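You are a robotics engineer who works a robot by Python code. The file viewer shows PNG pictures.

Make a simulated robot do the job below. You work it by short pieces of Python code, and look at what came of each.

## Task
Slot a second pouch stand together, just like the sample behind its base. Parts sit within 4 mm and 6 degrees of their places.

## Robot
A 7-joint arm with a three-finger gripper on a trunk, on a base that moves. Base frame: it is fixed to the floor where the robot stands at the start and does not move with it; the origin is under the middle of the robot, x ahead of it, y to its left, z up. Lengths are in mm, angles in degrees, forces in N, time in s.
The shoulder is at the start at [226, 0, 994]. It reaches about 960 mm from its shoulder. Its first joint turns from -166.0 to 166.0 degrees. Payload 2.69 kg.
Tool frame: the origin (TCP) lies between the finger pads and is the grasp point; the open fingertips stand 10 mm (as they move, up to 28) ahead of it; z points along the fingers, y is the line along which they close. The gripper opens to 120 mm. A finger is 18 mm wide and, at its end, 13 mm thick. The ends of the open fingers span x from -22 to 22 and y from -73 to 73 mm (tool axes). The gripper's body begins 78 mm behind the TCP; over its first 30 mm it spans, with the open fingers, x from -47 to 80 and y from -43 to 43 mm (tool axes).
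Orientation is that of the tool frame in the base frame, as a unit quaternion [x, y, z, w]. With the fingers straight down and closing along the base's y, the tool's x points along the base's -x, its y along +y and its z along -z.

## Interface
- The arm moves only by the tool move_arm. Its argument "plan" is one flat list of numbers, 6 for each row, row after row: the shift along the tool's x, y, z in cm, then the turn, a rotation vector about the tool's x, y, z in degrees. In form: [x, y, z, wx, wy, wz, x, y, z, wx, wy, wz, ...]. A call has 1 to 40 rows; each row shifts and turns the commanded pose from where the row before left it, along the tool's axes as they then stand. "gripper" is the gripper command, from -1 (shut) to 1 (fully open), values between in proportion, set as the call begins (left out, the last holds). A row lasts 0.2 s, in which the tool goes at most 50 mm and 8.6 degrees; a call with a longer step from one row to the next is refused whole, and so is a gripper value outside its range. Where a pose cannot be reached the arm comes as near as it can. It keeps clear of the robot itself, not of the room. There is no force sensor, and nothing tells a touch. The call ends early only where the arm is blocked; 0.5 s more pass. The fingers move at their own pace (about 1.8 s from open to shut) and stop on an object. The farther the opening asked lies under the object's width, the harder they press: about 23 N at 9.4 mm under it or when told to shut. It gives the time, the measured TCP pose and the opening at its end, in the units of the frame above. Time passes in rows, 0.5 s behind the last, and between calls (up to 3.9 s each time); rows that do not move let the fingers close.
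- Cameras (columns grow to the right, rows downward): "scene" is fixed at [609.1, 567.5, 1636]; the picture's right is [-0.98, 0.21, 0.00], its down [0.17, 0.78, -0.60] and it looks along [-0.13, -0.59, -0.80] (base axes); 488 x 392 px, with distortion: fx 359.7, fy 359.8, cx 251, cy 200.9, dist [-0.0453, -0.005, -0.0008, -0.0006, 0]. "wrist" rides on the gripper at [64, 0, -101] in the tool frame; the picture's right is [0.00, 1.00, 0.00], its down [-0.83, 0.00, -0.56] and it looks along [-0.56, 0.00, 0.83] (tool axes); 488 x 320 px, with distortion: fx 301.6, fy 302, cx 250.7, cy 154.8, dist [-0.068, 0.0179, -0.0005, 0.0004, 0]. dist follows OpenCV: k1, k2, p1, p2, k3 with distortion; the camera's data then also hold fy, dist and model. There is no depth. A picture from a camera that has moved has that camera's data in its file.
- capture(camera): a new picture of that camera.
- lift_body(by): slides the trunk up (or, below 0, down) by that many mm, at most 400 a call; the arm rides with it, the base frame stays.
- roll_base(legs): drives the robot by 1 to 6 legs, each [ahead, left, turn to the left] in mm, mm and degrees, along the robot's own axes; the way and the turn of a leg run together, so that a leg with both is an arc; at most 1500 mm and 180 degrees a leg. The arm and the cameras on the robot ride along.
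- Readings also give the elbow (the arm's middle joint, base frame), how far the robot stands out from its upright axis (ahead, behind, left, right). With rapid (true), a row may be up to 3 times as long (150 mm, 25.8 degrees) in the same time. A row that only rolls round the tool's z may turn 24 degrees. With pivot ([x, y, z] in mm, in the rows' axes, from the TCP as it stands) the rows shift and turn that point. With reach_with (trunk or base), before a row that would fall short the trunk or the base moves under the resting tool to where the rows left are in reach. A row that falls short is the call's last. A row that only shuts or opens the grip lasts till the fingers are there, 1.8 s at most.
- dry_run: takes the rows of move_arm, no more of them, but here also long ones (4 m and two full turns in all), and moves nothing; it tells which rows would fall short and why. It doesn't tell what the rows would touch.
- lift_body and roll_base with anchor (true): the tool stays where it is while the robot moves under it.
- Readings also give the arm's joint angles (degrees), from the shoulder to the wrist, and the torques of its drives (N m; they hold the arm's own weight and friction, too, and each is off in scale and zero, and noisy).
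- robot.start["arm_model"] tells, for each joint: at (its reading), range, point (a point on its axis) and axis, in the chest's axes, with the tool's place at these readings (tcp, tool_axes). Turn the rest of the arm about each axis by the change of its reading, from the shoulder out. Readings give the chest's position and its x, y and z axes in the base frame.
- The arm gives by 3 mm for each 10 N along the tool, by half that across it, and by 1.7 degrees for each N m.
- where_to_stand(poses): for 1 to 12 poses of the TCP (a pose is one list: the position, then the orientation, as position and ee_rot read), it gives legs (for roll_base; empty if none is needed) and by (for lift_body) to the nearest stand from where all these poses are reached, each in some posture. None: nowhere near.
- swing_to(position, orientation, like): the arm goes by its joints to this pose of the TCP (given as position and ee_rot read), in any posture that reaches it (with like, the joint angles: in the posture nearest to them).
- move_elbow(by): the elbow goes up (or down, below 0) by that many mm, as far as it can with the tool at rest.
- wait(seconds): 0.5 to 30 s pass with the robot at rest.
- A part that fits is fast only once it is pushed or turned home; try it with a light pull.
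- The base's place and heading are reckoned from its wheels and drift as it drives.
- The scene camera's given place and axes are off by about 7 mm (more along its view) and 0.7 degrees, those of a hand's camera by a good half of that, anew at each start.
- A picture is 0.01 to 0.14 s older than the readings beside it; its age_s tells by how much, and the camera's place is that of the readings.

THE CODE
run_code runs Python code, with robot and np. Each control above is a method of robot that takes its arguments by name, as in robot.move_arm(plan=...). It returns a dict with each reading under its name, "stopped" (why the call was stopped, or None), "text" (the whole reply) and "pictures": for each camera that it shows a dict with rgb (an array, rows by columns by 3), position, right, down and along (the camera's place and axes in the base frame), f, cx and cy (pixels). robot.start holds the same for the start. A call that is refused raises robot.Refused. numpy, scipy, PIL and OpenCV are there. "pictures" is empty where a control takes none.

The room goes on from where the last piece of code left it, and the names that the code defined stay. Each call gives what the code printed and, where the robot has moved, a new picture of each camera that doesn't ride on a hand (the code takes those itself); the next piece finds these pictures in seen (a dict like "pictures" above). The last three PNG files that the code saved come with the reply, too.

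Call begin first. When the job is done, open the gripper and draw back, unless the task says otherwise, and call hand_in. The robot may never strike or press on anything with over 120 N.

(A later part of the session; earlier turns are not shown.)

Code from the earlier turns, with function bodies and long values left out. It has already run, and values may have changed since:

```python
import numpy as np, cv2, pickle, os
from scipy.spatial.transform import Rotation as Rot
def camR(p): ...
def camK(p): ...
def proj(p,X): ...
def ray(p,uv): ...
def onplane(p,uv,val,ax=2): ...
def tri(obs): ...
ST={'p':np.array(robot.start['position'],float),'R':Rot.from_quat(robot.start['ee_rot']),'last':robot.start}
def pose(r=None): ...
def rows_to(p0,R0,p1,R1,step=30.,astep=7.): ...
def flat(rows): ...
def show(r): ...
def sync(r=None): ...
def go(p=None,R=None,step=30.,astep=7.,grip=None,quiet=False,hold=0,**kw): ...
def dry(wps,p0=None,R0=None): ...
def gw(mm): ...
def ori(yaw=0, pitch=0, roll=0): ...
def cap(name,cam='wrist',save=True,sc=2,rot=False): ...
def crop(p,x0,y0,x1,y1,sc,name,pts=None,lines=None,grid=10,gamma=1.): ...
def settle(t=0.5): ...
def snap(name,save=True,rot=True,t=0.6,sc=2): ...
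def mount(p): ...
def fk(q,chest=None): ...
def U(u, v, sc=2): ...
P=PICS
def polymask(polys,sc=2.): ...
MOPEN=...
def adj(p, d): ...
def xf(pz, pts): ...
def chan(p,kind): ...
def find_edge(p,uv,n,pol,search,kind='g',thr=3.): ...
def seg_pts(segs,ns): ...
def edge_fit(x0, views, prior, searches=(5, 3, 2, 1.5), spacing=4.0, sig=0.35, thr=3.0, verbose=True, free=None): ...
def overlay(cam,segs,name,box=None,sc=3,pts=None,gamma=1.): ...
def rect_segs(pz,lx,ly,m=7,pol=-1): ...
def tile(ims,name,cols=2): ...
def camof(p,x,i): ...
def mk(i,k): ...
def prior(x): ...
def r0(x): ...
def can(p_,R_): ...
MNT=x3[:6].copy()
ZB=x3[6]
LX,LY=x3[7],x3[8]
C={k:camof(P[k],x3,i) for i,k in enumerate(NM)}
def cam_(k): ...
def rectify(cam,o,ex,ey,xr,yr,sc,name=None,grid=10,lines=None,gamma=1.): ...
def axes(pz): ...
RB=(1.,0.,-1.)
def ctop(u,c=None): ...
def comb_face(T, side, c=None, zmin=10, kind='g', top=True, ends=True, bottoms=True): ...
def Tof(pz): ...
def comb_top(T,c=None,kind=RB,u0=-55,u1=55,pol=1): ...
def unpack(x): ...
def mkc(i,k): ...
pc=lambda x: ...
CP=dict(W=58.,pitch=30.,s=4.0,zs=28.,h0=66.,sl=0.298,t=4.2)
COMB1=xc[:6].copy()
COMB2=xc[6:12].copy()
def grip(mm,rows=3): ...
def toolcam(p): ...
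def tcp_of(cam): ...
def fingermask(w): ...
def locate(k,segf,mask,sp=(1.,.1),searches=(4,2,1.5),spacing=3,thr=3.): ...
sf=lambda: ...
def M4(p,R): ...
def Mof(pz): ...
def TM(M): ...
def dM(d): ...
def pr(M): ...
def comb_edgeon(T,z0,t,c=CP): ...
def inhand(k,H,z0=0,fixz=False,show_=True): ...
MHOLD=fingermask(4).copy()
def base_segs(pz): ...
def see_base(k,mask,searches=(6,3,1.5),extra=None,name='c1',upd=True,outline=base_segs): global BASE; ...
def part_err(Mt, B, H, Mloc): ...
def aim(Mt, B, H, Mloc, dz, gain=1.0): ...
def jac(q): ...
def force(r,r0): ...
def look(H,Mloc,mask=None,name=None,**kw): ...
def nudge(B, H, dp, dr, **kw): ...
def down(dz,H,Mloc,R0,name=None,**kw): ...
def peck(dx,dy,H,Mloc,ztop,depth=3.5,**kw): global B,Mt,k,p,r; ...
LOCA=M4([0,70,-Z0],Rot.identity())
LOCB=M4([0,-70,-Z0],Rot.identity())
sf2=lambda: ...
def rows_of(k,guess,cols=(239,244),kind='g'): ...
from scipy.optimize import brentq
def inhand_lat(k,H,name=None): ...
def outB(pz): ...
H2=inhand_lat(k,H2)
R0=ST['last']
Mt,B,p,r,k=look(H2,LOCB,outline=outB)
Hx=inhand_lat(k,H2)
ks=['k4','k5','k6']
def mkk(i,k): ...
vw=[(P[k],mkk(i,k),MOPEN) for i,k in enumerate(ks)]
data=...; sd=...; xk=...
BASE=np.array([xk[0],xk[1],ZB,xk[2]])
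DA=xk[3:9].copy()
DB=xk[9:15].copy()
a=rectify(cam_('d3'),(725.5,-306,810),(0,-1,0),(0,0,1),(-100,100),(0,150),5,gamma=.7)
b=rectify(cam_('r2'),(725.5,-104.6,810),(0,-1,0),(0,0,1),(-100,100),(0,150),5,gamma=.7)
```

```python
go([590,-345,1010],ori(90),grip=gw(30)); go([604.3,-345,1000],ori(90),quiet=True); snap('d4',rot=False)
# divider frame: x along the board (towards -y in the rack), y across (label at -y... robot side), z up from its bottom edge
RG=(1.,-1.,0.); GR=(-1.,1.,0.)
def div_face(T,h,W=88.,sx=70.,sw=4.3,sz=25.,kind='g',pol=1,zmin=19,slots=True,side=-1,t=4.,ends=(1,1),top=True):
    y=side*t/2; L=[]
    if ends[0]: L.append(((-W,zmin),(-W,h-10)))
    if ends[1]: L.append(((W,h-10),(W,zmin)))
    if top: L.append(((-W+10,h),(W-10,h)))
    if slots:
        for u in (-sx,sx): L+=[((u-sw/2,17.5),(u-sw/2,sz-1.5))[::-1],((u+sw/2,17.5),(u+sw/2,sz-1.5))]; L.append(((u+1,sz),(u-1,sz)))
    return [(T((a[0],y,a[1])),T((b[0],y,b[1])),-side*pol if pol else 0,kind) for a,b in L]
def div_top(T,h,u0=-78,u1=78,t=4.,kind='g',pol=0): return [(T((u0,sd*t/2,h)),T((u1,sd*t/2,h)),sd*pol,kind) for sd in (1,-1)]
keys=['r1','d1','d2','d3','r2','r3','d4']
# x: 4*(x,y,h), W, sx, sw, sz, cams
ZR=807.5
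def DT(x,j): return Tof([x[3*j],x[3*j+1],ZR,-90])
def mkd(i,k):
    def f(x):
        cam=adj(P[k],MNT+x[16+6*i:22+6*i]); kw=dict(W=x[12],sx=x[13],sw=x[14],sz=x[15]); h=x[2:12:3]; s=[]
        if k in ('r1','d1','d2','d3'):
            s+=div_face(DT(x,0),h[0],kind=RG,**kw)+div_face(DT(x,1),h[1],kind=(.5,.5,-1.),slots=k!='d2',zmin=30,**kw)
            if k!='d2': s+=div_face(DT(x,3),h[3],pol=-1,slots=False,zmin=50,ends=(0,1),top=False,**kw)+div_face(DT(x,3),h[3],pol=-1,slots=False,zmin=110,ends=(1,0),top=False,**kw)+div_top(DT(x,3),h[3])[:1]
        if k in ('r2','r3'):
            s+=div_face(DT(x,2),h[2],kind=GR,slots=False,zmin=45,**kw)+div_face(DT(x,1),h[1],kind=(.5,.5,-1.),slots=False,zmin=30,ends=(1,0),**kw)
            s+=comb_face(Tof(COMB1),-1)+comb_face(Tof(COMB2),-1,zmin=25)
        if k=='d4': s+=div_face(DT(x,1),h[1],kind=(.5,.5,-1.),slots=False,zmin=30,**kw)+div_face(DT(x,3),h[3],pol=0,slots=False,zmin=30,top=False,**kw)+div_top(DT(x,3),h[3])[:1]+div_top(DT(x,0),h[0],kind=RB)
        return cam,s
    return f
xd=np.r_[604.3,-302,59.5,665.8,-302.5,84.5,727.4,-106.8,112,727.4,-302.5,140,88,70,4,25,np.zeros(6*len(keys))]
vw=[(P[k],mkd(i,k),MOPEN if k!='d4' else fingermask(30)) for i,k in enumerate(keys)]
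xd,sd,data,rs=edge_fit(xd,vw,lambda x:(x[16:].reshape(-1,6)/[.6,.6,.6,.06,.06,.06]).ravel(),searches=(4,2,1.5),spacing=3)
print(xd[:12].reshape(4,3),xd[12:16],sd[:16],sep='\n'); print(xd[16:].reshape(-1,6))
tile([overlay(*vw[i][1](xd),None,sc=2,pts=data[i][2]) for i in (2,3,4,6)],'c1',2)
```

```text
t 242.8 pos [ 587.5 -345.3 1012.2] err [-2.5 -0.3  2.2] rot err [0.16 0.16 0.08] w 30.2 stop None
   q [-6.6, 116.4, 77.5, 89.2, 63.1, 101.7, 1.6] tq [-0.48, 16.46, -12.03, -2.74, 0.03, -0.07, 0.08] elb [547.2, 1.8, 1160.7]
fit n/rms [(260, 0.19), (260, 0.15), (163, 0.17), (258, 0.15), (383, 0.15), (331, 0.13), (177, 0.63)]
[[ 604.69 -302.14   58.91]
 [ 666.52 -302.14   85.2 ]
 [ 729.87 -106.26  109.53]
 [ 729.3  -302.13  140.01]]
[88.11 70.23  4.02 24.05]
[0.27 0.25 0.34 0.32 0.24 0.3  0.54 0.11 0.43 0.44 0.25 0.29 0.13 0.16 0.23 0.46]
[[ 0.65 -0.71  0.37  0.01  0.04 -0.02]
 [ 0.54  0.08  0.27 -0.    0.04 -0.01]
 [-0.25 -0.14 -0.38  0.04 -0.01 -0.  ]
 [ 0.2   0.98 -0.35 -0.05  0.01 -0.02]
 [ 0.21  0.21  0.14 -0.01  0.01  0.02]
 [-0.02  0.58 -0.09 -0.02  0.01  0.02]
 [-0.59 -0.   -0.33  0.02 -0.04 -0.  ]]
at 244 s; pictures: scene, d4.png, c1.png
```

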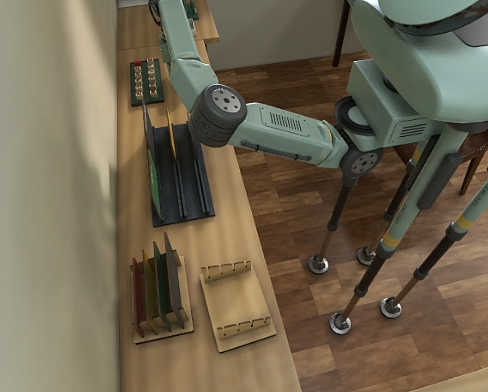

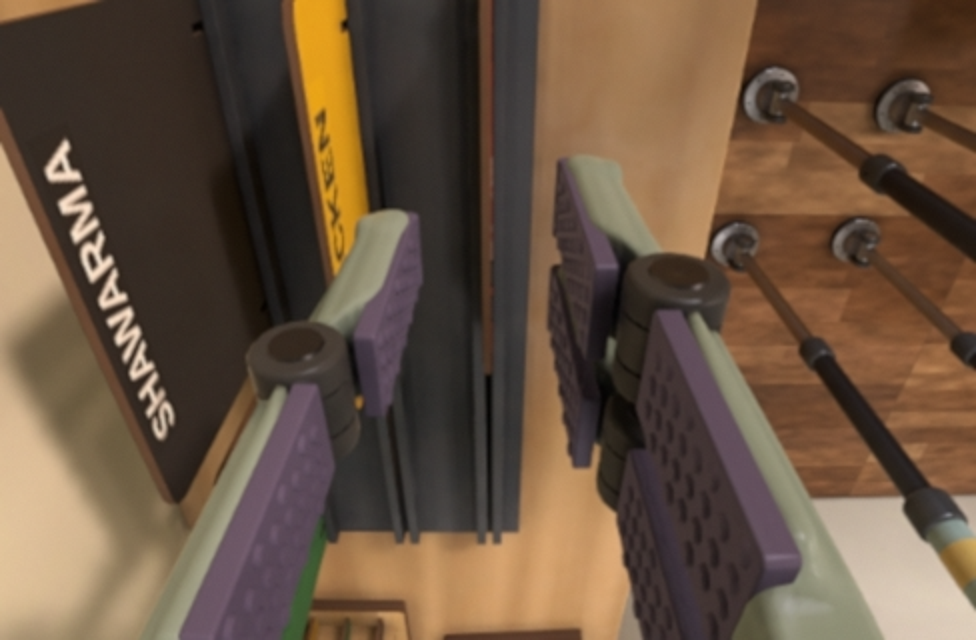

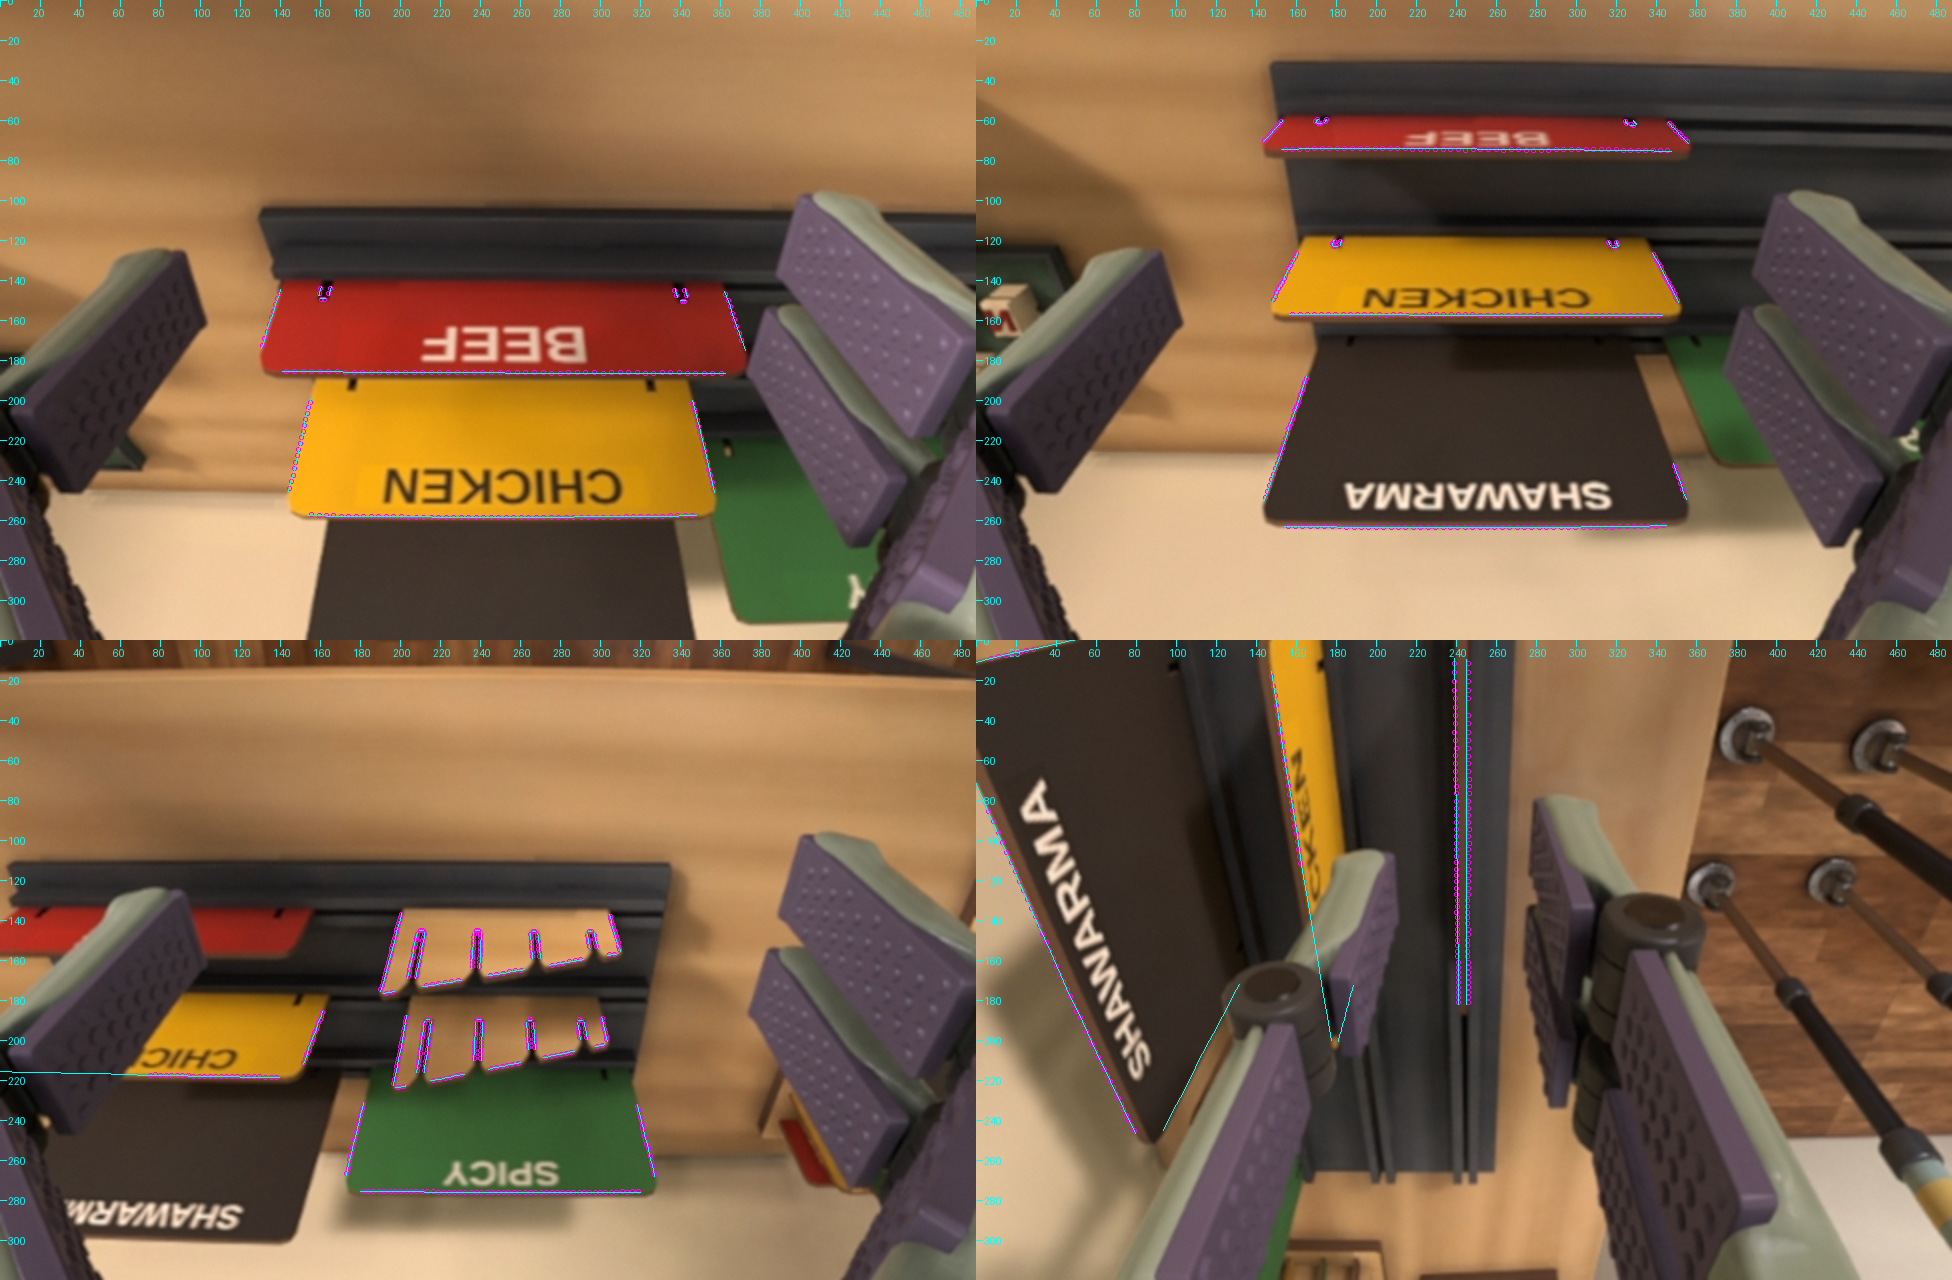

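```python
XD=xd[:16].copy(); DH=XD[2:12:3].copy(); DW=88.05
def DM(j): return Mof([XD[3*j],XD[3*j+1],ZR,-90])
go([604.9,-344,900],ori(90),step=15,quiet=True)
go([604.9,-344,864],step=10); snap('e1',rot=False)
sf3=lambda: div_face(TM(DM(1)),DH[1],W=88.11,kind=(.5,.5,-1.),zmin=22,slots=True,sx=70.2,sw=4,sz=24)+div_top(TM(DM(0)),DH[0],kind=RB)
p_,R_,e=locate('e1',sf3,fingermask(30))
overlay(C['e1'],sf3(),'c1',box=(0,0,320,240),sc=4,pts=e)
```

```text
t 247.0 pos [ 603.5 -345.9  866.3] err [-1.4 -1.9  2.3] rot err [0.24 0.08 0.  ] w 30.2 stop None
   q [-8.1, 106.1, 88.0, 98.4, 73.6, 89.7, -0.4] tq [-0.47, 16.74, -13.42, -1.7, 0.04, -0.03, 0.04] elb [572.7, 14.9, 1094.4]
fit n/rms [(121, 0.64)]
e1 corr [-0.73  0.08  0.61 -0.03  0.02 -0.01] TCP [ 604.2  -345.22  865.34] vs cmd [-0.7  -1.22  1.34] [ 0.19  0.04 -0.07]
at 248 s; pictures: scene, e1.png, c1.png
```

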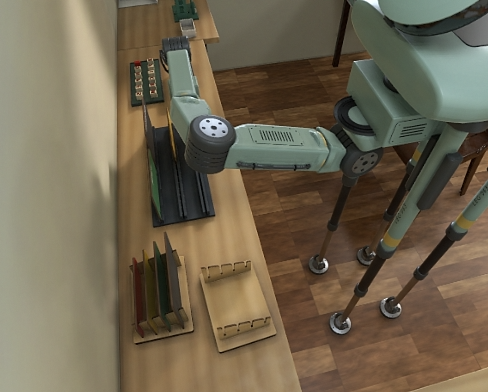

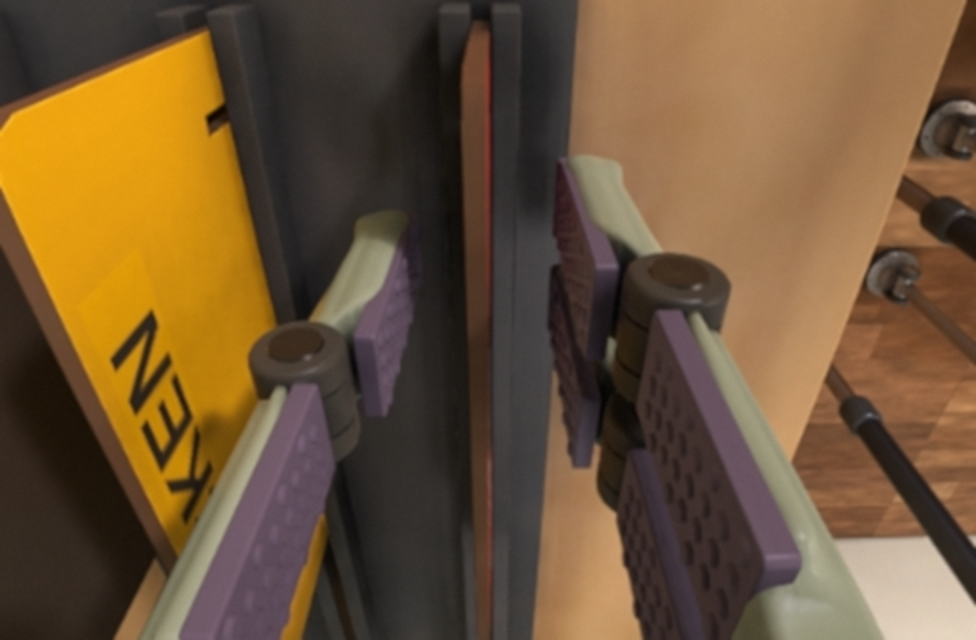

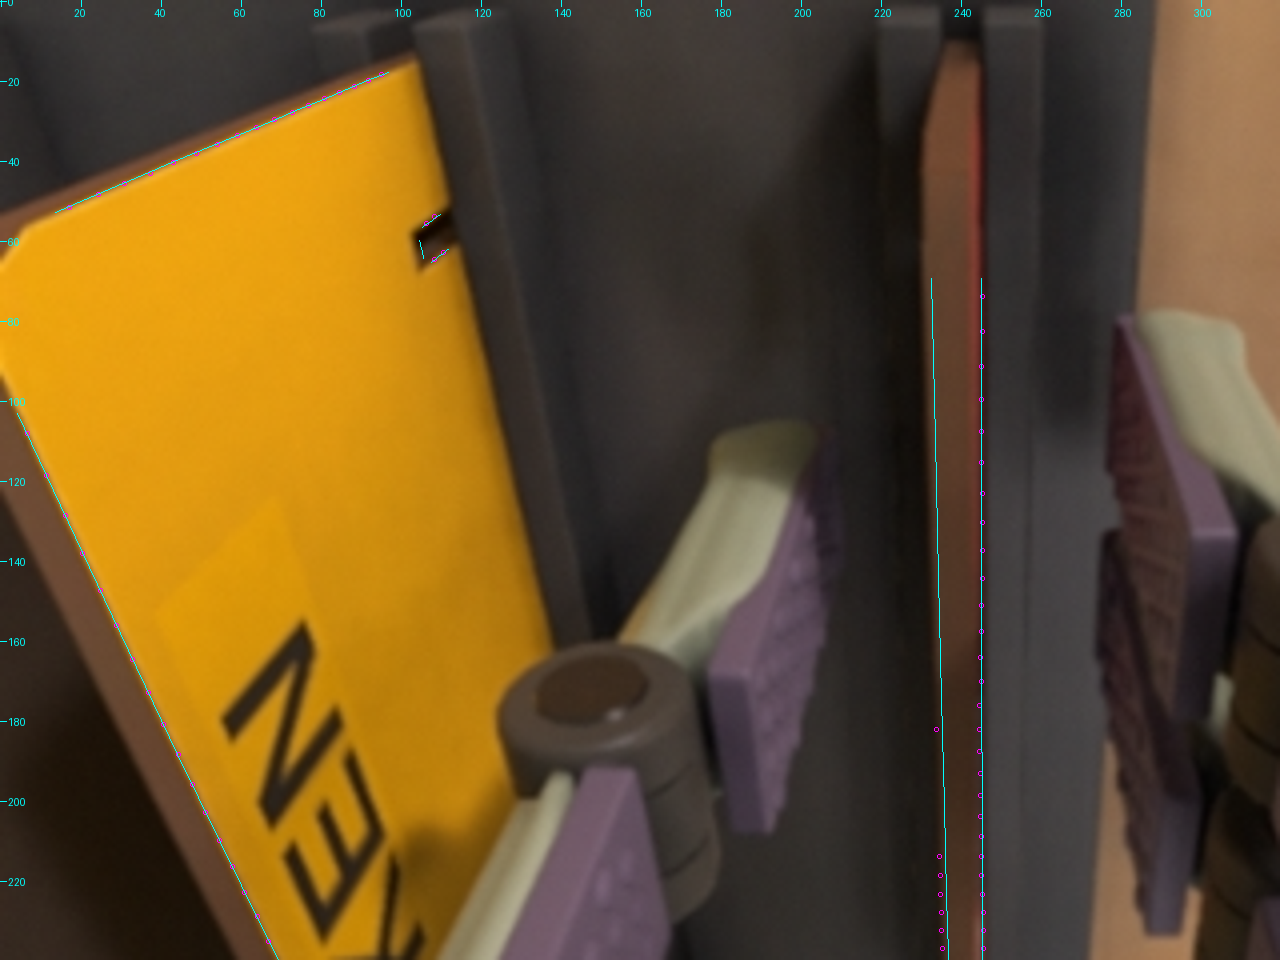

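```python
go(ST['p']+[0.8,0.5,0],quiet=True); snap('e2',save=False)
sf3=lambda: div_face(TM(DM(1)),DH[1],W=88.11,kind=(.5,.5,-1.),zmin=22,slots=False)
grip(8,3); grip(0,5); snap('e3',save=False)
p_,R_,e=locate('e3',sf3,MHOLD)
HR=np.linalg.inv(M4(p_,R_))@DM(0); print(HR)
go(ST['p']+[0,0,25],step=5,quiet=True)
go(ST['p']+[0,0,110],step=20); snap('e4',save=False)
tile([crop(P[k],200,0,290,320,3,None,gamma=.8) for k in ('e1','e2','e3','e4')],'c1',4)
```

```text
t 249.8 pos [ 604.8 -344.6  866. ] err [-0.9 -1.1  2. ] rot err [0.16 0.16 0.  ] w 8.6 stop None
   q [-8.3, 106.1, 88.0, 98.4, 73.7, 89.8, -0.2] tq [-0.25, 16.98, -13.31, -2.02, 0.0, -0.01, 0.03] elb [571.5, 16.1, 1094.0]
t 251.4 pos [ 604.8 -344.6  866. ] err [-0.9 -1.1  2. ] rot err [0.16 0.16 0.  ] w 3.9 stop None
   q [-8.3, 106.1, 88.0, 98.4, 73.7, 89.8, -0.2] tq [-0.35, 17.1, -13.37, -2.02, 0.02, 0.01, 0.03] elb [571.5, 16.1, 1094.0]
fit n/rms [(45, 0.1)]
e3 corr [-0.58 -0.17 -0.58 -0.02  0.01 -0.01] TCP [ 604.21 -344.78  866.96] vs cmd [-1.49 -1.28  2.96] [ 0.09  0.1  -0.12]
[[  1.    -0.    -0.   -42.54]
 [ -0.    -1.     0.    -0.5 ]
 [ -0.    -0.    -1.    59.53]
 [  0.     0.     0.     1.  ]]
t 255.1 pos [ 603.4 -345.1 1001.1] err [-2.3 -1.6  2.1] rot err [0.16 0.16 0.  ] w 3.9 stop None
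   q [-6.5, 115.4, 79.0, 88.0, 64.4, 101.0, 3.6] tq [-0.6, 16.84, -12.31, -2.61, 0.02, 0.01, 0.01] elb [551.8, 3.9, 1154.1]
at 256 s; pictures: scene, c1.png
```

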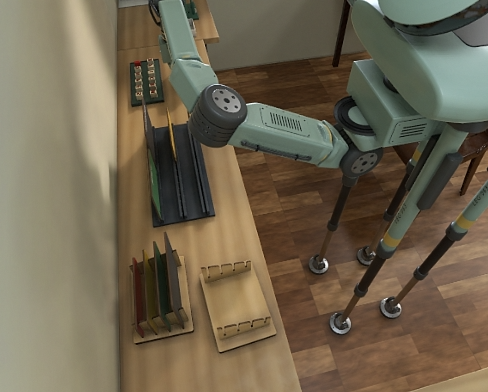

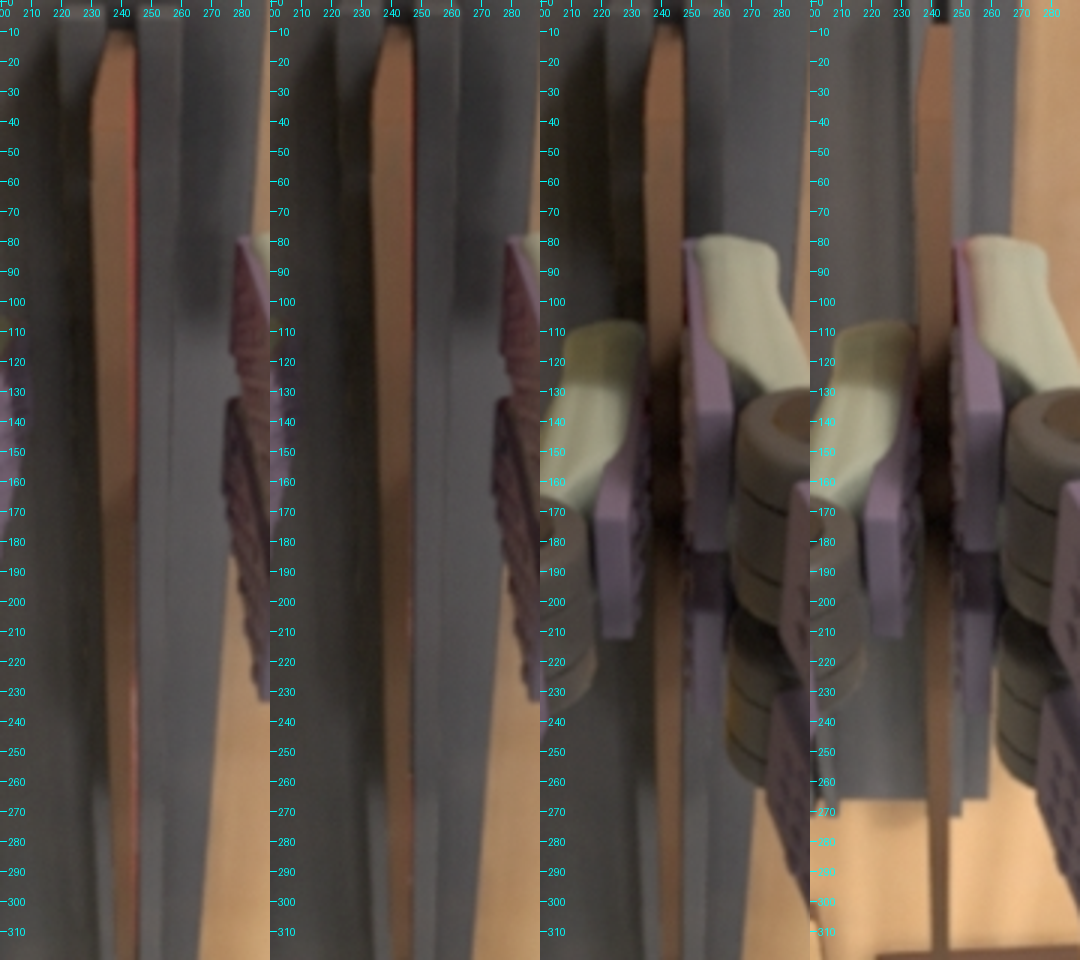

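```python
go([580,-300,1030],ori(90),quiet=True)
go([530,-60,1030],ori(45),step=25,quiet=True)
go([490,100,1020],ori(0),step=25,quiet=True)
go([420,250,1000],ori(0,0,15),step=25)
settle(); s=cap('sc4',cam='scene',save=False); snap('e5',rot=False)
Mw=M4(*pose())@HR
rectify(s,Mw[:3,3],Mw[:3,0],Mw[:3,2],(-110,110),(-25,90),6,'c1')
```

```text
t 262.8 pos [ 420.   249.  1004.3] err [ 0.  -1.   4.3] rot err [-0.18  0.04 -0.34] w 3.9 stop None
   q [-117.3, 108.0, 52.1, 131.4, 64.8, 109.3, 159.2] tq [0.03, 11.49, -8.82, -3.79, 0.38, 0.18, 0.0] elb [98.1, 311.4, 1124.2]
at 264 s; pictures: scene, e5.png, c1.png
```

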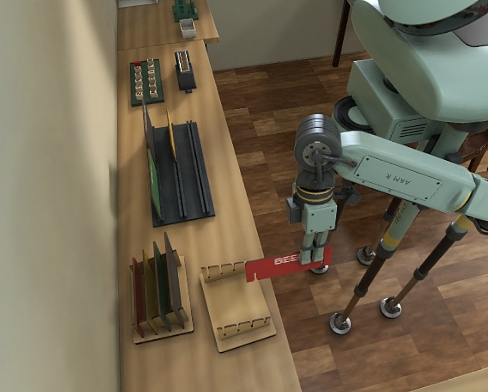

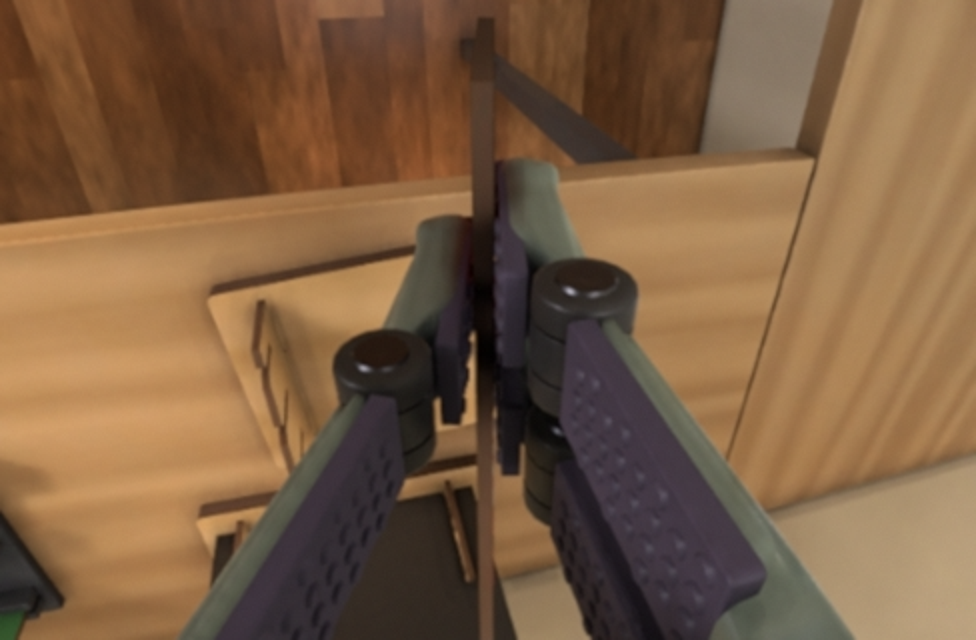

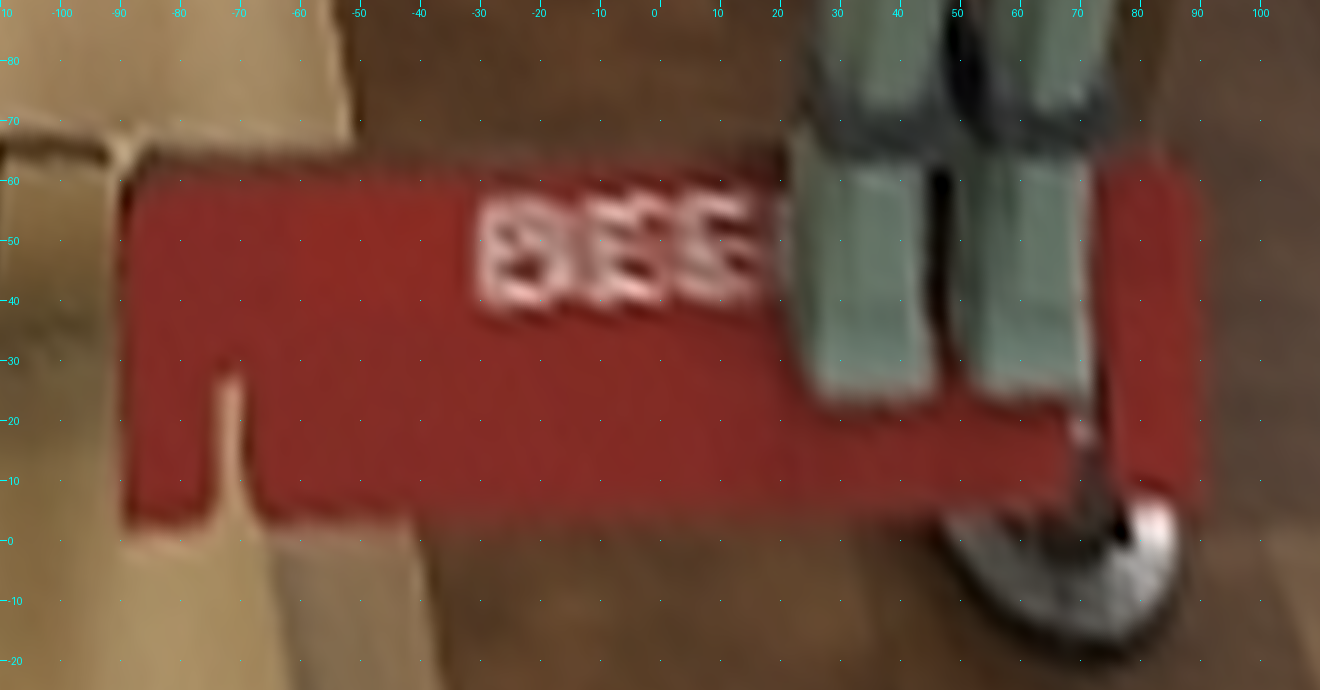

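```python
def div_edgeon(T,h,t,far=-60):
    s=[]
    for sd in (1,-1):
        s.append((T((DW,sd*t/2,1)),T((DW,sd*t/2,h-10)),0,'g'))
        s.append((T((DW-9,sd*t/2,h)),T((DW-18,sd*t/2,h)),0,'g'))
        s.append((T((-15,sd*t/2,h)),T((far,sd*t/2,h)),0,'g'))
    return s
def div_inhand(k,H,h,name=None,usecorner=True):
    tc=toolcam(P[k]); f=lambda x:(tc,div_edgeon(TM(H@dM([0,x[0],0,x[1],0,x[2]])),h,x[3]))
    x,sd,data,rs=edge_fit([0,0,0,3.75],[(P[k],f,None)],lambda x:np.r_[x[:3],(x[3]-3.75)/.3],searches=(3,2,1.5),spacing=2,thr=2,verbose=False)
    Hn=H@dM([0,x[0],0,x[1],0,x[2]]); v0=proj(tc,TM(Hn)((DW,0,0)))[0]; msg=''
    if v0[1]>3:
        u=int(round(v0[0])); v=rows_of(k,[max(v0[1],3.6)],(u-1,u+1))[0]; dx=brentq(lambda d:proj(tc,TM(Hn)((DW+d,0,0)))[0,1]-v,-9,9); msg='corner row %.2f (model %.2f) dx %.2f'%(v,v0[1],dx)
        if usecorner: Hn=Hn@dM([dx,0,0,0,0,0])
    print('   in hand',x,'sd',sd,'slots y',TM(Hn)((70,0,0))[1].round(2),TM(Hn)((-70,0,0))[1].round(2),'rms',np.sqrt(np.mean(rs[0]**2)).round(2),msg)
    if name: tile([overlay(*f(x),None,box=(215,0,275,120),sc=8,pts=data[0][2]),overlay(*f(x),None,box=(215,200,275,320),sc=8,pts=data[0][2])],name,2)
    return Hn
for kk in ('e3','e4','e5'): Hx=div_inhand(kk,HR,DH[0])
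HR1=Hx
def LOCD(j,dA=0.7,dB=-0.3): return M4([-45+30*j+(dA+dB)/2,0,0],Rot.from_euler('z',-90-np.degrees((dA-dB)/140),degrees=True))
go([480,210,1020],ori(0),step=25,quiet=True); go([520,205,1020],ori(94.5),step=25,quiet=True)
pd,Rd=pr(Mof(BASE)@M4([0,0,85],Rot.identity())@LOCD(0)@np.linalg.inv(HR1)); print(pd)
go(pd,Rd,step=15); snap('f1',rot=False)
def stand_segs(pz,x0=-58):
    TA=TM(Mof(pz)@LOCA@dM(DA)); TB=TM(Mof(pz)@LOCB@dM(DB)); T=TM(Mof(pz)); s=[]
    s+=[(T((LX/2,-50,0)),T((LX/2,55,0)),-1),(T((-LX/2,85,0)),T((-LX/2,-88,0)),-1),(T((-58,-LY/2,0)),T((58,-LY/2,0)),-1)]
    s+=[(a,b,0,'g') for a,b,_,_ in comb_top(TB,CPt,u0=x0)]
    cf=comb_face(TA,-1); s+=cf[-5:]+[cf[4+3*j] for j in range(4)]+[cf[12],cf[9]]
    cf=comb_face(TB,-1); s+=[cf[4+3*j] for j in range(4)]+[cf[6],cf[9],cf[12],cf[5],cf[8],cf[11]]
    return s
CPt=dict(CP,t=3.85)
overlay(cam_('f1'),stand_segs(BASE),'c1',sc=3)
```

```text
in hand [-1.08 -0.08  0.28  3.92] sd [0.17 0.17 0.05 0.07] slots y 0.11 1.06 rms 0.63 corner row 7.95 (model 7.92) dx -0.01
   in hand [ 0.01  0.49 -0.09  3.88] sd [0.27 0.27 0.06 0.1 ] slots y -0.54 -0.49 rms 0.36 corner row 7.71 (model 7.91) dx 0.09
   in hand [-0.23  0.24 -0.16  3.97] sd [0.13 0.14 0.05 0.07] slots y -0.22 -0.32 rms 0.27 corner row 8.22 (model 7.92) dx -0.13
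[534.81 202.94 955.98]
t 269.4 pos [535.8 201.7 957.9] err [ 0.99 -1.24  1.92] rot err [ 0.01 -0.09 -0.32] w 3.9 stop None
   q [-98.2, 108.1, 67.0, 120.0, 62.5, 99.8, 58.0] tq [-0.75, 12.23, -11.72, -2.88, 0.03, -0.06, 0.02] elb [208.8, 340.4, 1118.3]
at 270 s; pictures: scene, f1.png, c1.png
```

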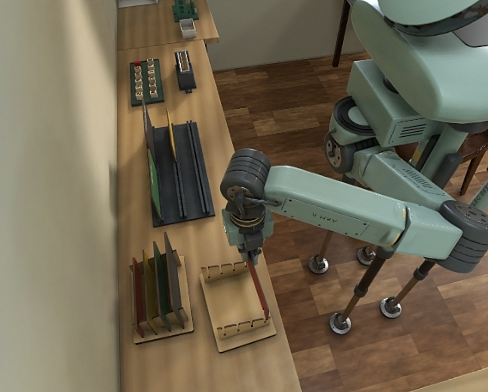

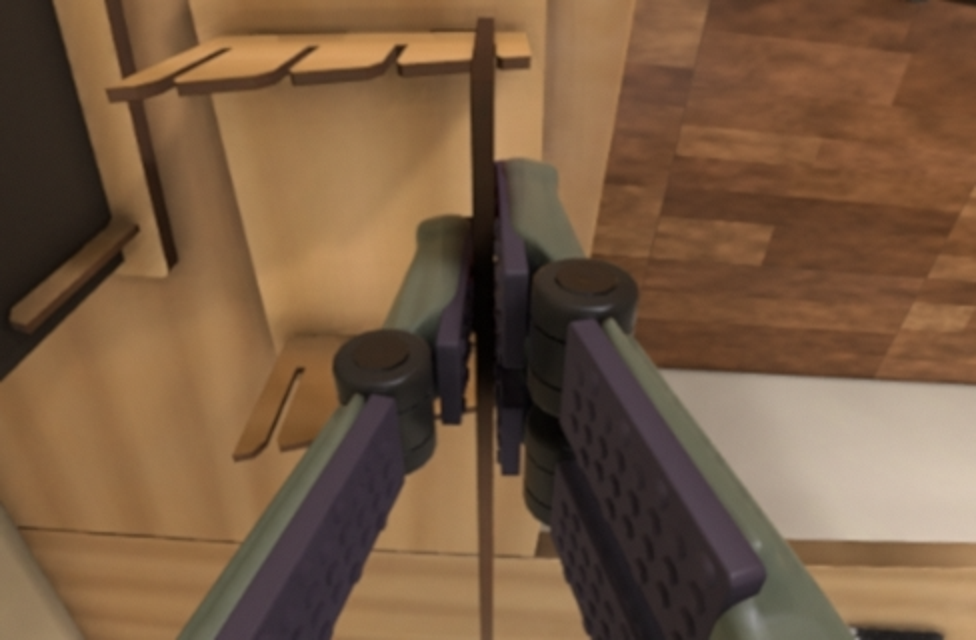

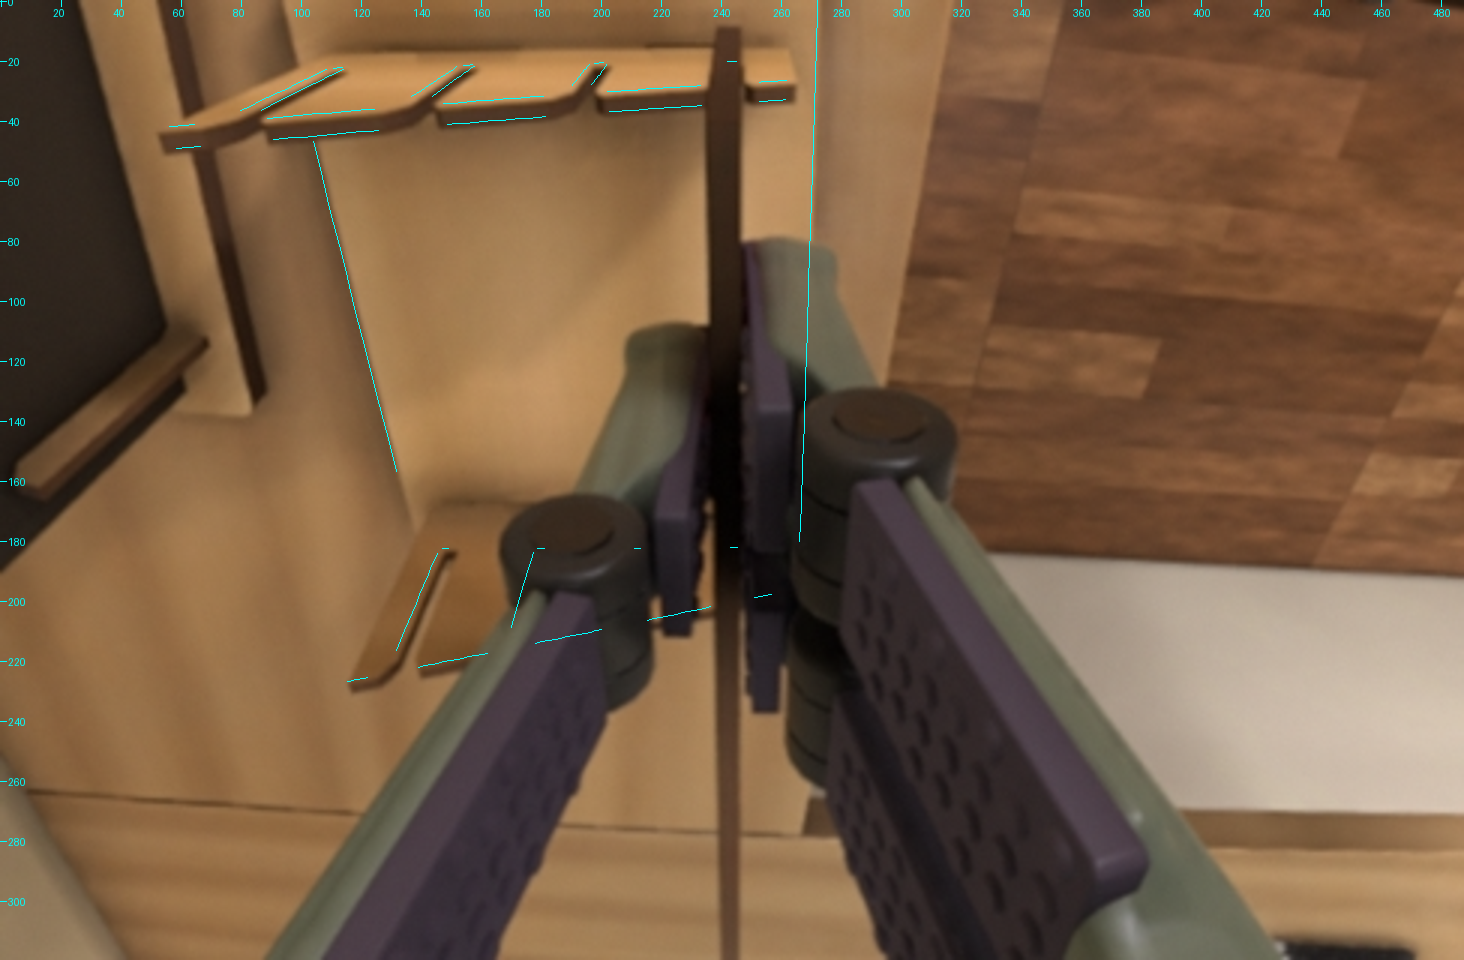

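```python
MDIV=MHOLD.copy(); MDIV[:,230:252]=1
def stand_segs(pz,x0=-58,left=True):
    TA=TM(Mof(pz)@LOCA@dM(DA)); TB=TM(Mof(pz)@LOCB@dM(DB)); T=TM(Mof(pz)); s=[]
    s+=[(T((LX/2,-30,0)),T((LX/2,55,0)),-1),(T((-58,-LY/2,0)),T((58,-LY/2,0)),-1)]
    if left: s+=[(T((-LX/2,85,0)),T((-LX/2,-88,0)),-1)]
    s+=comb_top(TB,CPt,u0=x0,kind='g',pol=-1)
    cf=comb_face(TA,-1); s+=cf[-2:]+[cf[12]]
    cf=comb_face(TB,-1); s+=[cf[i] for i in (6,9,12,5,8,11) if np.linalg.solve(Mof(pz),np.r_[cf[i][0],1])[0]>x0]
    return s
def dlook(H,j,name=None,upd=False,**kw):
    Mt,B,p,r,k=look(H,LOCD(j),mask=MDIV,name=name,outline=OUT[0],searches=(4,2.5,1.5))
    if upd:
        H=div_inhand(k,H,DH[j],**kw); p,r=part_err(Mt,B,H,LOCD(j))
    E=TM(np.linalg.inv(Mof(B))@Mt@H); print('   slot mouths: near',E((70,0,0)),'far',E((-70,0,0)))
    return Mt,B,p,r,k,H
OUT=[stand_segs]
Mt,B,p,r,k,HR1=dlook(HR1,0,upd=True)
nudge(B,HR1,[-p[0],-p[1],56-p[2]],-r*.6,step=8,quiet=True)
Mt,B,p,r,k,HR1=dlook(HR1,0,name='c1',upd=True)
```

```text
fit n/rms [(159, 0.15)]
v44 base [575.2  250.01 811.52   4.94] shift [-0.85  0.66  0.11] cam [-0.    0.26 -0.39  0.03  0.03  0.02] edges [28  0 17  1  1  4  4  6  6  6  6  1  2  2  2 13  7 10 13  7 10 13]
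   part vs place: shift [ 0.84 -0.68 87.33] turn [-0.07 -0.13 -0.4 ]
   in hand [ 0.13  0.13 -0.    3.89] sd [0.12 0.13 0.04 0.06] slots y -0.34 -0.46 rms 0.2 corner row 8.28 (model 8.22) dx -0.03
   part vs place: shift [ 0.97 -0.65 87.33] turn [-0.07 -0.26 -0.41]
   slot mouths: near [-44.83 -70.64  87.42] far [-42.84  69.34  87.25]
fit n/rms [(158, 0.15)]
v45 base [575.56 249.18 811.52   4.92] shift [ 0.36 -0.84 -0.01] cam [-0.01 -0.33  0.5   0.05  0.05  0.04] edges [28  0 15  1  1  5  5  6  6  6  6  2  2  0  2 13  7 10 13  7 10 13]
   part vs place: shift [ 0.31 -0.58 57.38] turn [-0.01  0.24  0.08]
   in hand [-0.06 -0.08  0.03  3.89] sd [0.11 0.11 0.04 0.05] slots y -0.33 -0.36 rms 0.08 corner row 8.35 (model 8.28) dx -0.03
   part vs place: shift [ 0.25 -0.55 57.38] turn [-0.01  0.32  0.12]
   slot mouths: near [-44.91 -70.55  57.39] far [-44.2   69.45  57.37]
at 272 s; pictures: scene, c1.png
```

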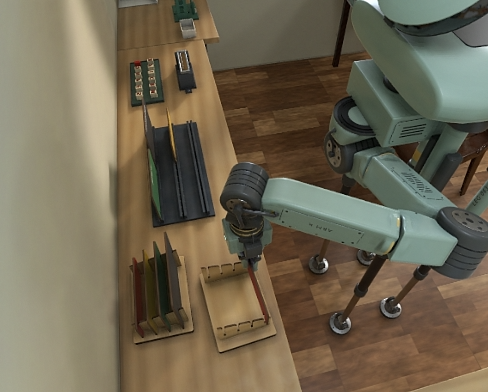

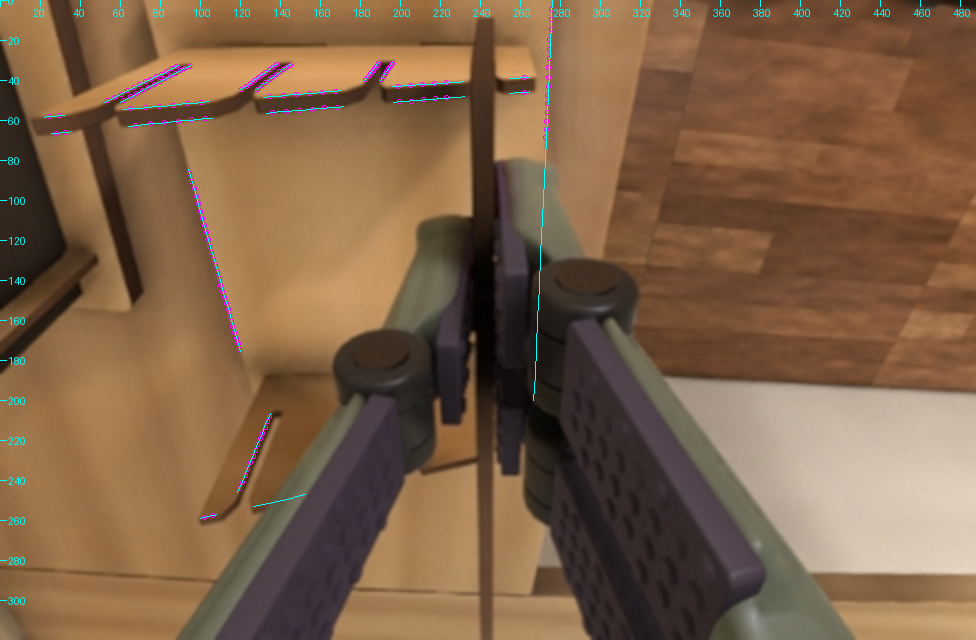

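```python
def descend(H,j,R0,zto=-5,step=4.,fmax=7.,gain=.5,nmax=30,fhome=12):
    global Mt,B,p,r,k
    import io,contextlib
    for i in range(nmax):
        F=force(ST['last'],R0); free=abs(F[2])<2.5
        dz=min(step,max(p[2]-zto,1.5)) if p[2]>4 else 2.
        g=gain if (free and p[2]>18) else 0.
        with contextlib.redirect_stdout(io.StringIO()):
            nudge(B,H,[-p[0]*g,-p[1]*g,-dz],-r*g*.4,step=1.5,quiet=True)
            Mt,B,p,r,k,_=dlook(H,j); Hx=div_inhand(k,H,DH[j]); px,rx=part_err(Mt,B,Hx,LOCD(j))
        F=force(ST['last'],R0)
        print(k,'shift',p,'turn',r,'| seen',px[:2],rx,'F',F,'base',B[[0,1,3]],'cmd z %.1f'%ST['p'][2])
        if ST['last']['stopped']: break
        if p[2]>2.5 and F[2]>fmax: print('held up'); break
        if F[2]>fhome: print('home?'); break
        if p[2]<=zto: break
nudge(B,HR1,[-p[0]*.7,-p[1]*.7,-2],-r*.4,quiet=True); Mt,B,p,r,k,HR1=dlook(HR1,0)
R0=ST['last']
descend(HR1,0,R0,step=4)
overlay(C[k],stand_segs(B),'c1',sc=2)
```

```text
fit n/rms [(158, 0.15)]
v46 base [575.41 248.5  811.52   4.92] shift [-0.15 -0.68 -0.01] cam [ 0.01  0.34 -0.5   0.03  0.03  0.02] edges [28  0 15  1  1  5  5  6  6  6  6  2  2  0  2 13  7 10 13  7 10 13]
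   part vs place: shift [ 0.35 -0.52 55.17] turn [-0.02  0.35  0.11]
   slot mouths: near [-44.81 -70.52  55.19] far [-44.08  69.48  55.15]
v47 shift [-0.31 -0.46 51.51] turn [0.04 0.34 0.11] | seen [-0.31 -0.46] [0.04 0.35 0.12] F [ 0.08 -0.12 -0.26] base [575.51 249.42   4.84] cmd z 918.6
v48 shift [ 0.43  0.11 46.9 ] turn [-0.18 -0.13  0.11] | seen [0.43 0.1 ] [-0.18 -0.12  0.11] F [-0.05 -0.05 -0.24] base [575.61 249.39   4.85] cmd z 914.6
v49 shift [-0.54  0.56 42.33] turn [-0.22 -0.19  0.08] | seen [-0.54  0.53] [-0.22 -0.19  0.08] F [-0.12  0.06 -0.04] base [576.19 249.26   4.93] cmd z 910.6
v50 shift [-1.21  0.07 39.78] turn [-0.23 -0.16  0.07] | seen [-1.23  0.05] [-0.23 -0.15  0.08] F [-0.07 -0.05  0.24] base [575.48 249.53   4.97] cmd z 906.6
v51 shift [-0.1  -0.02 35.67] turn [ 0.4  -0.33 -0.13] | seen [-0.25 -0.04] [ 0.4  -0.18 -0.06] F [-0.47 -0.04  0.55] base [576.75 251.24   4.67] cmd z 902.5
v52 shift [ 0.35 -0.55 31.25] turn [ 0.32 -0.38 -0.03] | seen [-0.01 -0.56] [ 0.32  0.09 -0.  ] F [ 0.07 -0.05  0.24] base [577.92 250.31   4.51] cmd z 898.6
v53 shift [-0.3   0.08 28.1 ] turn [0.11 0.07 0.02] | seen [-0.6   0.07] [0.12 0.49 0.01] F [0.01 0.04 0.3 ] base [577.39 250.56   4.53] cmd z 894.6
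v54 shift [-0.17 -0.05 24.25] turn [0.09 0.07 0.02] | seen [-0.48 -0.06] [0.1  0.53 0.01] F [ 0.03  0.11 -0.21] base [576.6  251.93   4.56] cmd z 890.7
v55 shift [ 0.42  0.03 20.05] turn [0.02 0.1  0.14] | seen [0.03 0.04] [0.02 0.54 0.23] F [-0.52  0.04 -0.04] base [576.32 250.24   4.5 ] cmd z 886.7
v56 shift [-0.13 -0.09 15.86] turn [-0.06  0.12  0.05] | seen [-0.52 -0.1 ] [-0.06  0.63  0.08] F [-0.02  0.09 -0.26] base [576.14 249.48   4.48] cmd z 882.7
v57 shift [-0.1   0.16 12.23] turn [0.01 0.17 0.09] | seen [-0.48  0.13] [0.02 0.7  0.11] F [-0.03  0.19  0.18] base [575.94 250.91   4.46] cmd z 878.7
v58 shift [-0.46 -0.08  8.97] turn [0.15 0.1  0.12] | seen [-0.87 -0.13] [0.15 0.61 0.18] F [0.31 0.04 0.25] base [576.15 251.08   4.47] cmd z 874.7
v59 shift [-0.34  0.1   4.59] turn [-0.04  0.1   0.12] | seen [-0.93  0.03] [-0.04  0.58  0.31] F [ 0.18 -0.04 -0.18] base [577.01 250.53   4.41] cmd z 870.7
v60 shift [-0.42  0.02  0.82] turn [-0.    0.1   0.19] | seen [-0.68 -0.06] [-0.    0.32  0.13] F [ 0.01  0.12 -0.24] base [576.47 250.64   4.31] cmd z 866.7
v61 shift [-0.32 -0.18 -0.48] turn [0.13 0.1  0.15] | seen [-0.53 -0.26] [0.13 0.21 0.11] F [-0.02 -0.03  3.55] base [577.93 250.42   4.48] cmd z 864.7
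v62 shift [-0.54 -0.26 -0.53] turn [ 0.07 -0.16  0.18] | seen [-0.76 -0.33] [ 0.06 -0.21  0.28] F [ 1.07 -0.46 10.31] base [577.65 251.11   4.39] cmd z 862.7
v63 shift [-0.59 -0.28 -0.5 ] turn [ 0.07 -0.26  0.21] | seen [-0.83 -0.33] [ 0.07 -0.29  0.31] F [ 1.31 -0.57 16.58] base [577.65 251.15   4.36] cmd z 860.7
home?
at 296 s; pictures: scene, c1.png
```

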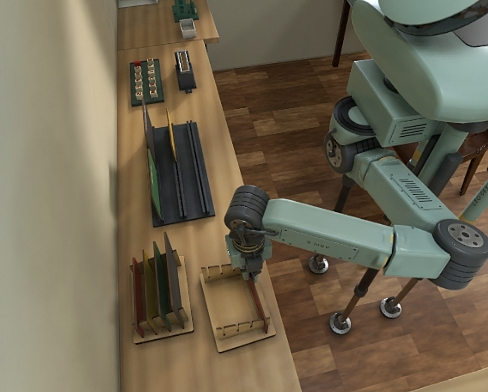

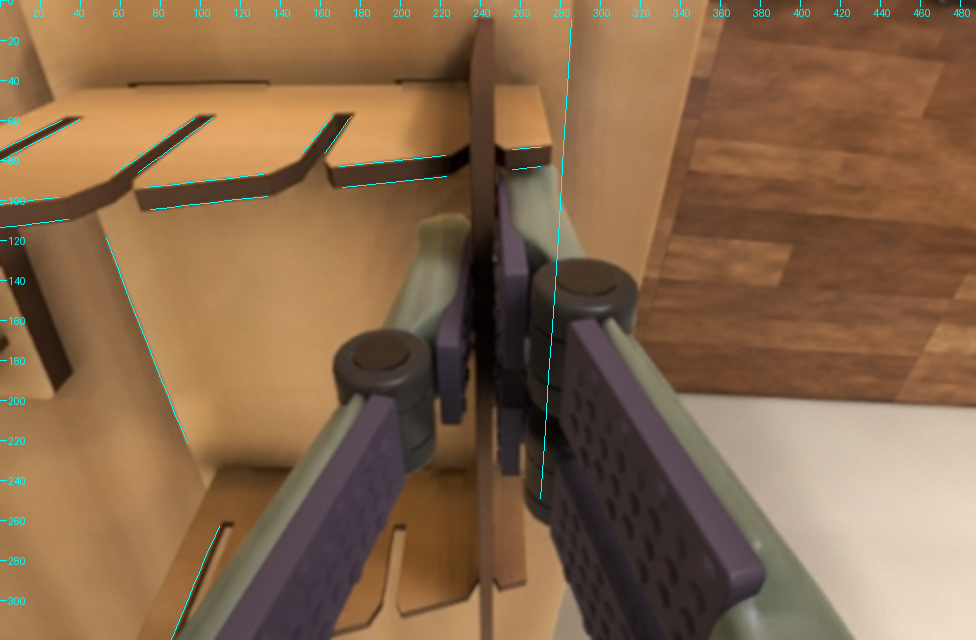

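```python
go(ST['p']+[0,0,4.5],step=2,quiet=True)
grip(22,4)
go(ST['p']+[0,0,40],step=8,quiet=True); go(ST['p']+[0,0,70],step=20); snap('f2',rot=True)
go([560,100,1010],ori(90),quiet=True); grip(26,3)
go([600,-300,1020],ori(90),step=35,quiet=True)
go([667.3,-340,1000],ori(90)); snap('e6',rot=False)
```

```text
t 298.3 pos [533.8 204.1 869.9] err [-0.44 -0.23  4.73] rot err [ 0.19  0.   -0.42] w 21.9 stop None
   q [-98.6, 102.1, 77.1, 126.4, 72.6, 93.4, 56.2] tq [-0.3, 13.14, -11.59, -2.12, 0.0, 0.02, 0.02] elb [206.9, 352.1, 1076.6]
t 301.1 pos [534.8 204.8 980.2] err [0.56 0.47 5.03] rot err [ 0.11  0.08 -0.42] w 21.9 stop None
   q [-98.1, 109.6, 65.1, 117.8, 60.5, 101.6, 58.8] tq [-0.02, 13.03, -10.84, -3.41, 0.05, 0.02, 0.03] elb [211.4, 333.7, 1129.1]
t 303.8 pos [ 559.8   98.2 1014.6] err [-0.2 -1.8  4.6] rot err [ 0.08  0.08 -0.32] w 26.2 stop None
   q [-83.7, 113.0, 60.2, 117.6, 54.9, 103.1, 46.0] tq [-0.36, 11.61, -10.34, -3.75, -0.01, 0.01, 0.02] elb [288.9, 322.1, 1148.8]
t 307.7 pos [ 666.4 -342.  1001.9] err [-0.9 -2.   1.9] rot err [ 0.16  0.32 -0.32] w 26.2 stop None
   q [-4.4, 115.2, 83.2, 76.6, 66.2, 101.9, 14.0] tq [-0.6, 18.97, -12.13, -2.52, 0.05, -0.06, 0.0] elb [548.4, -10.3, 1150.0]
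at 308 s; pictures: scene, f2.png, e6.png
```

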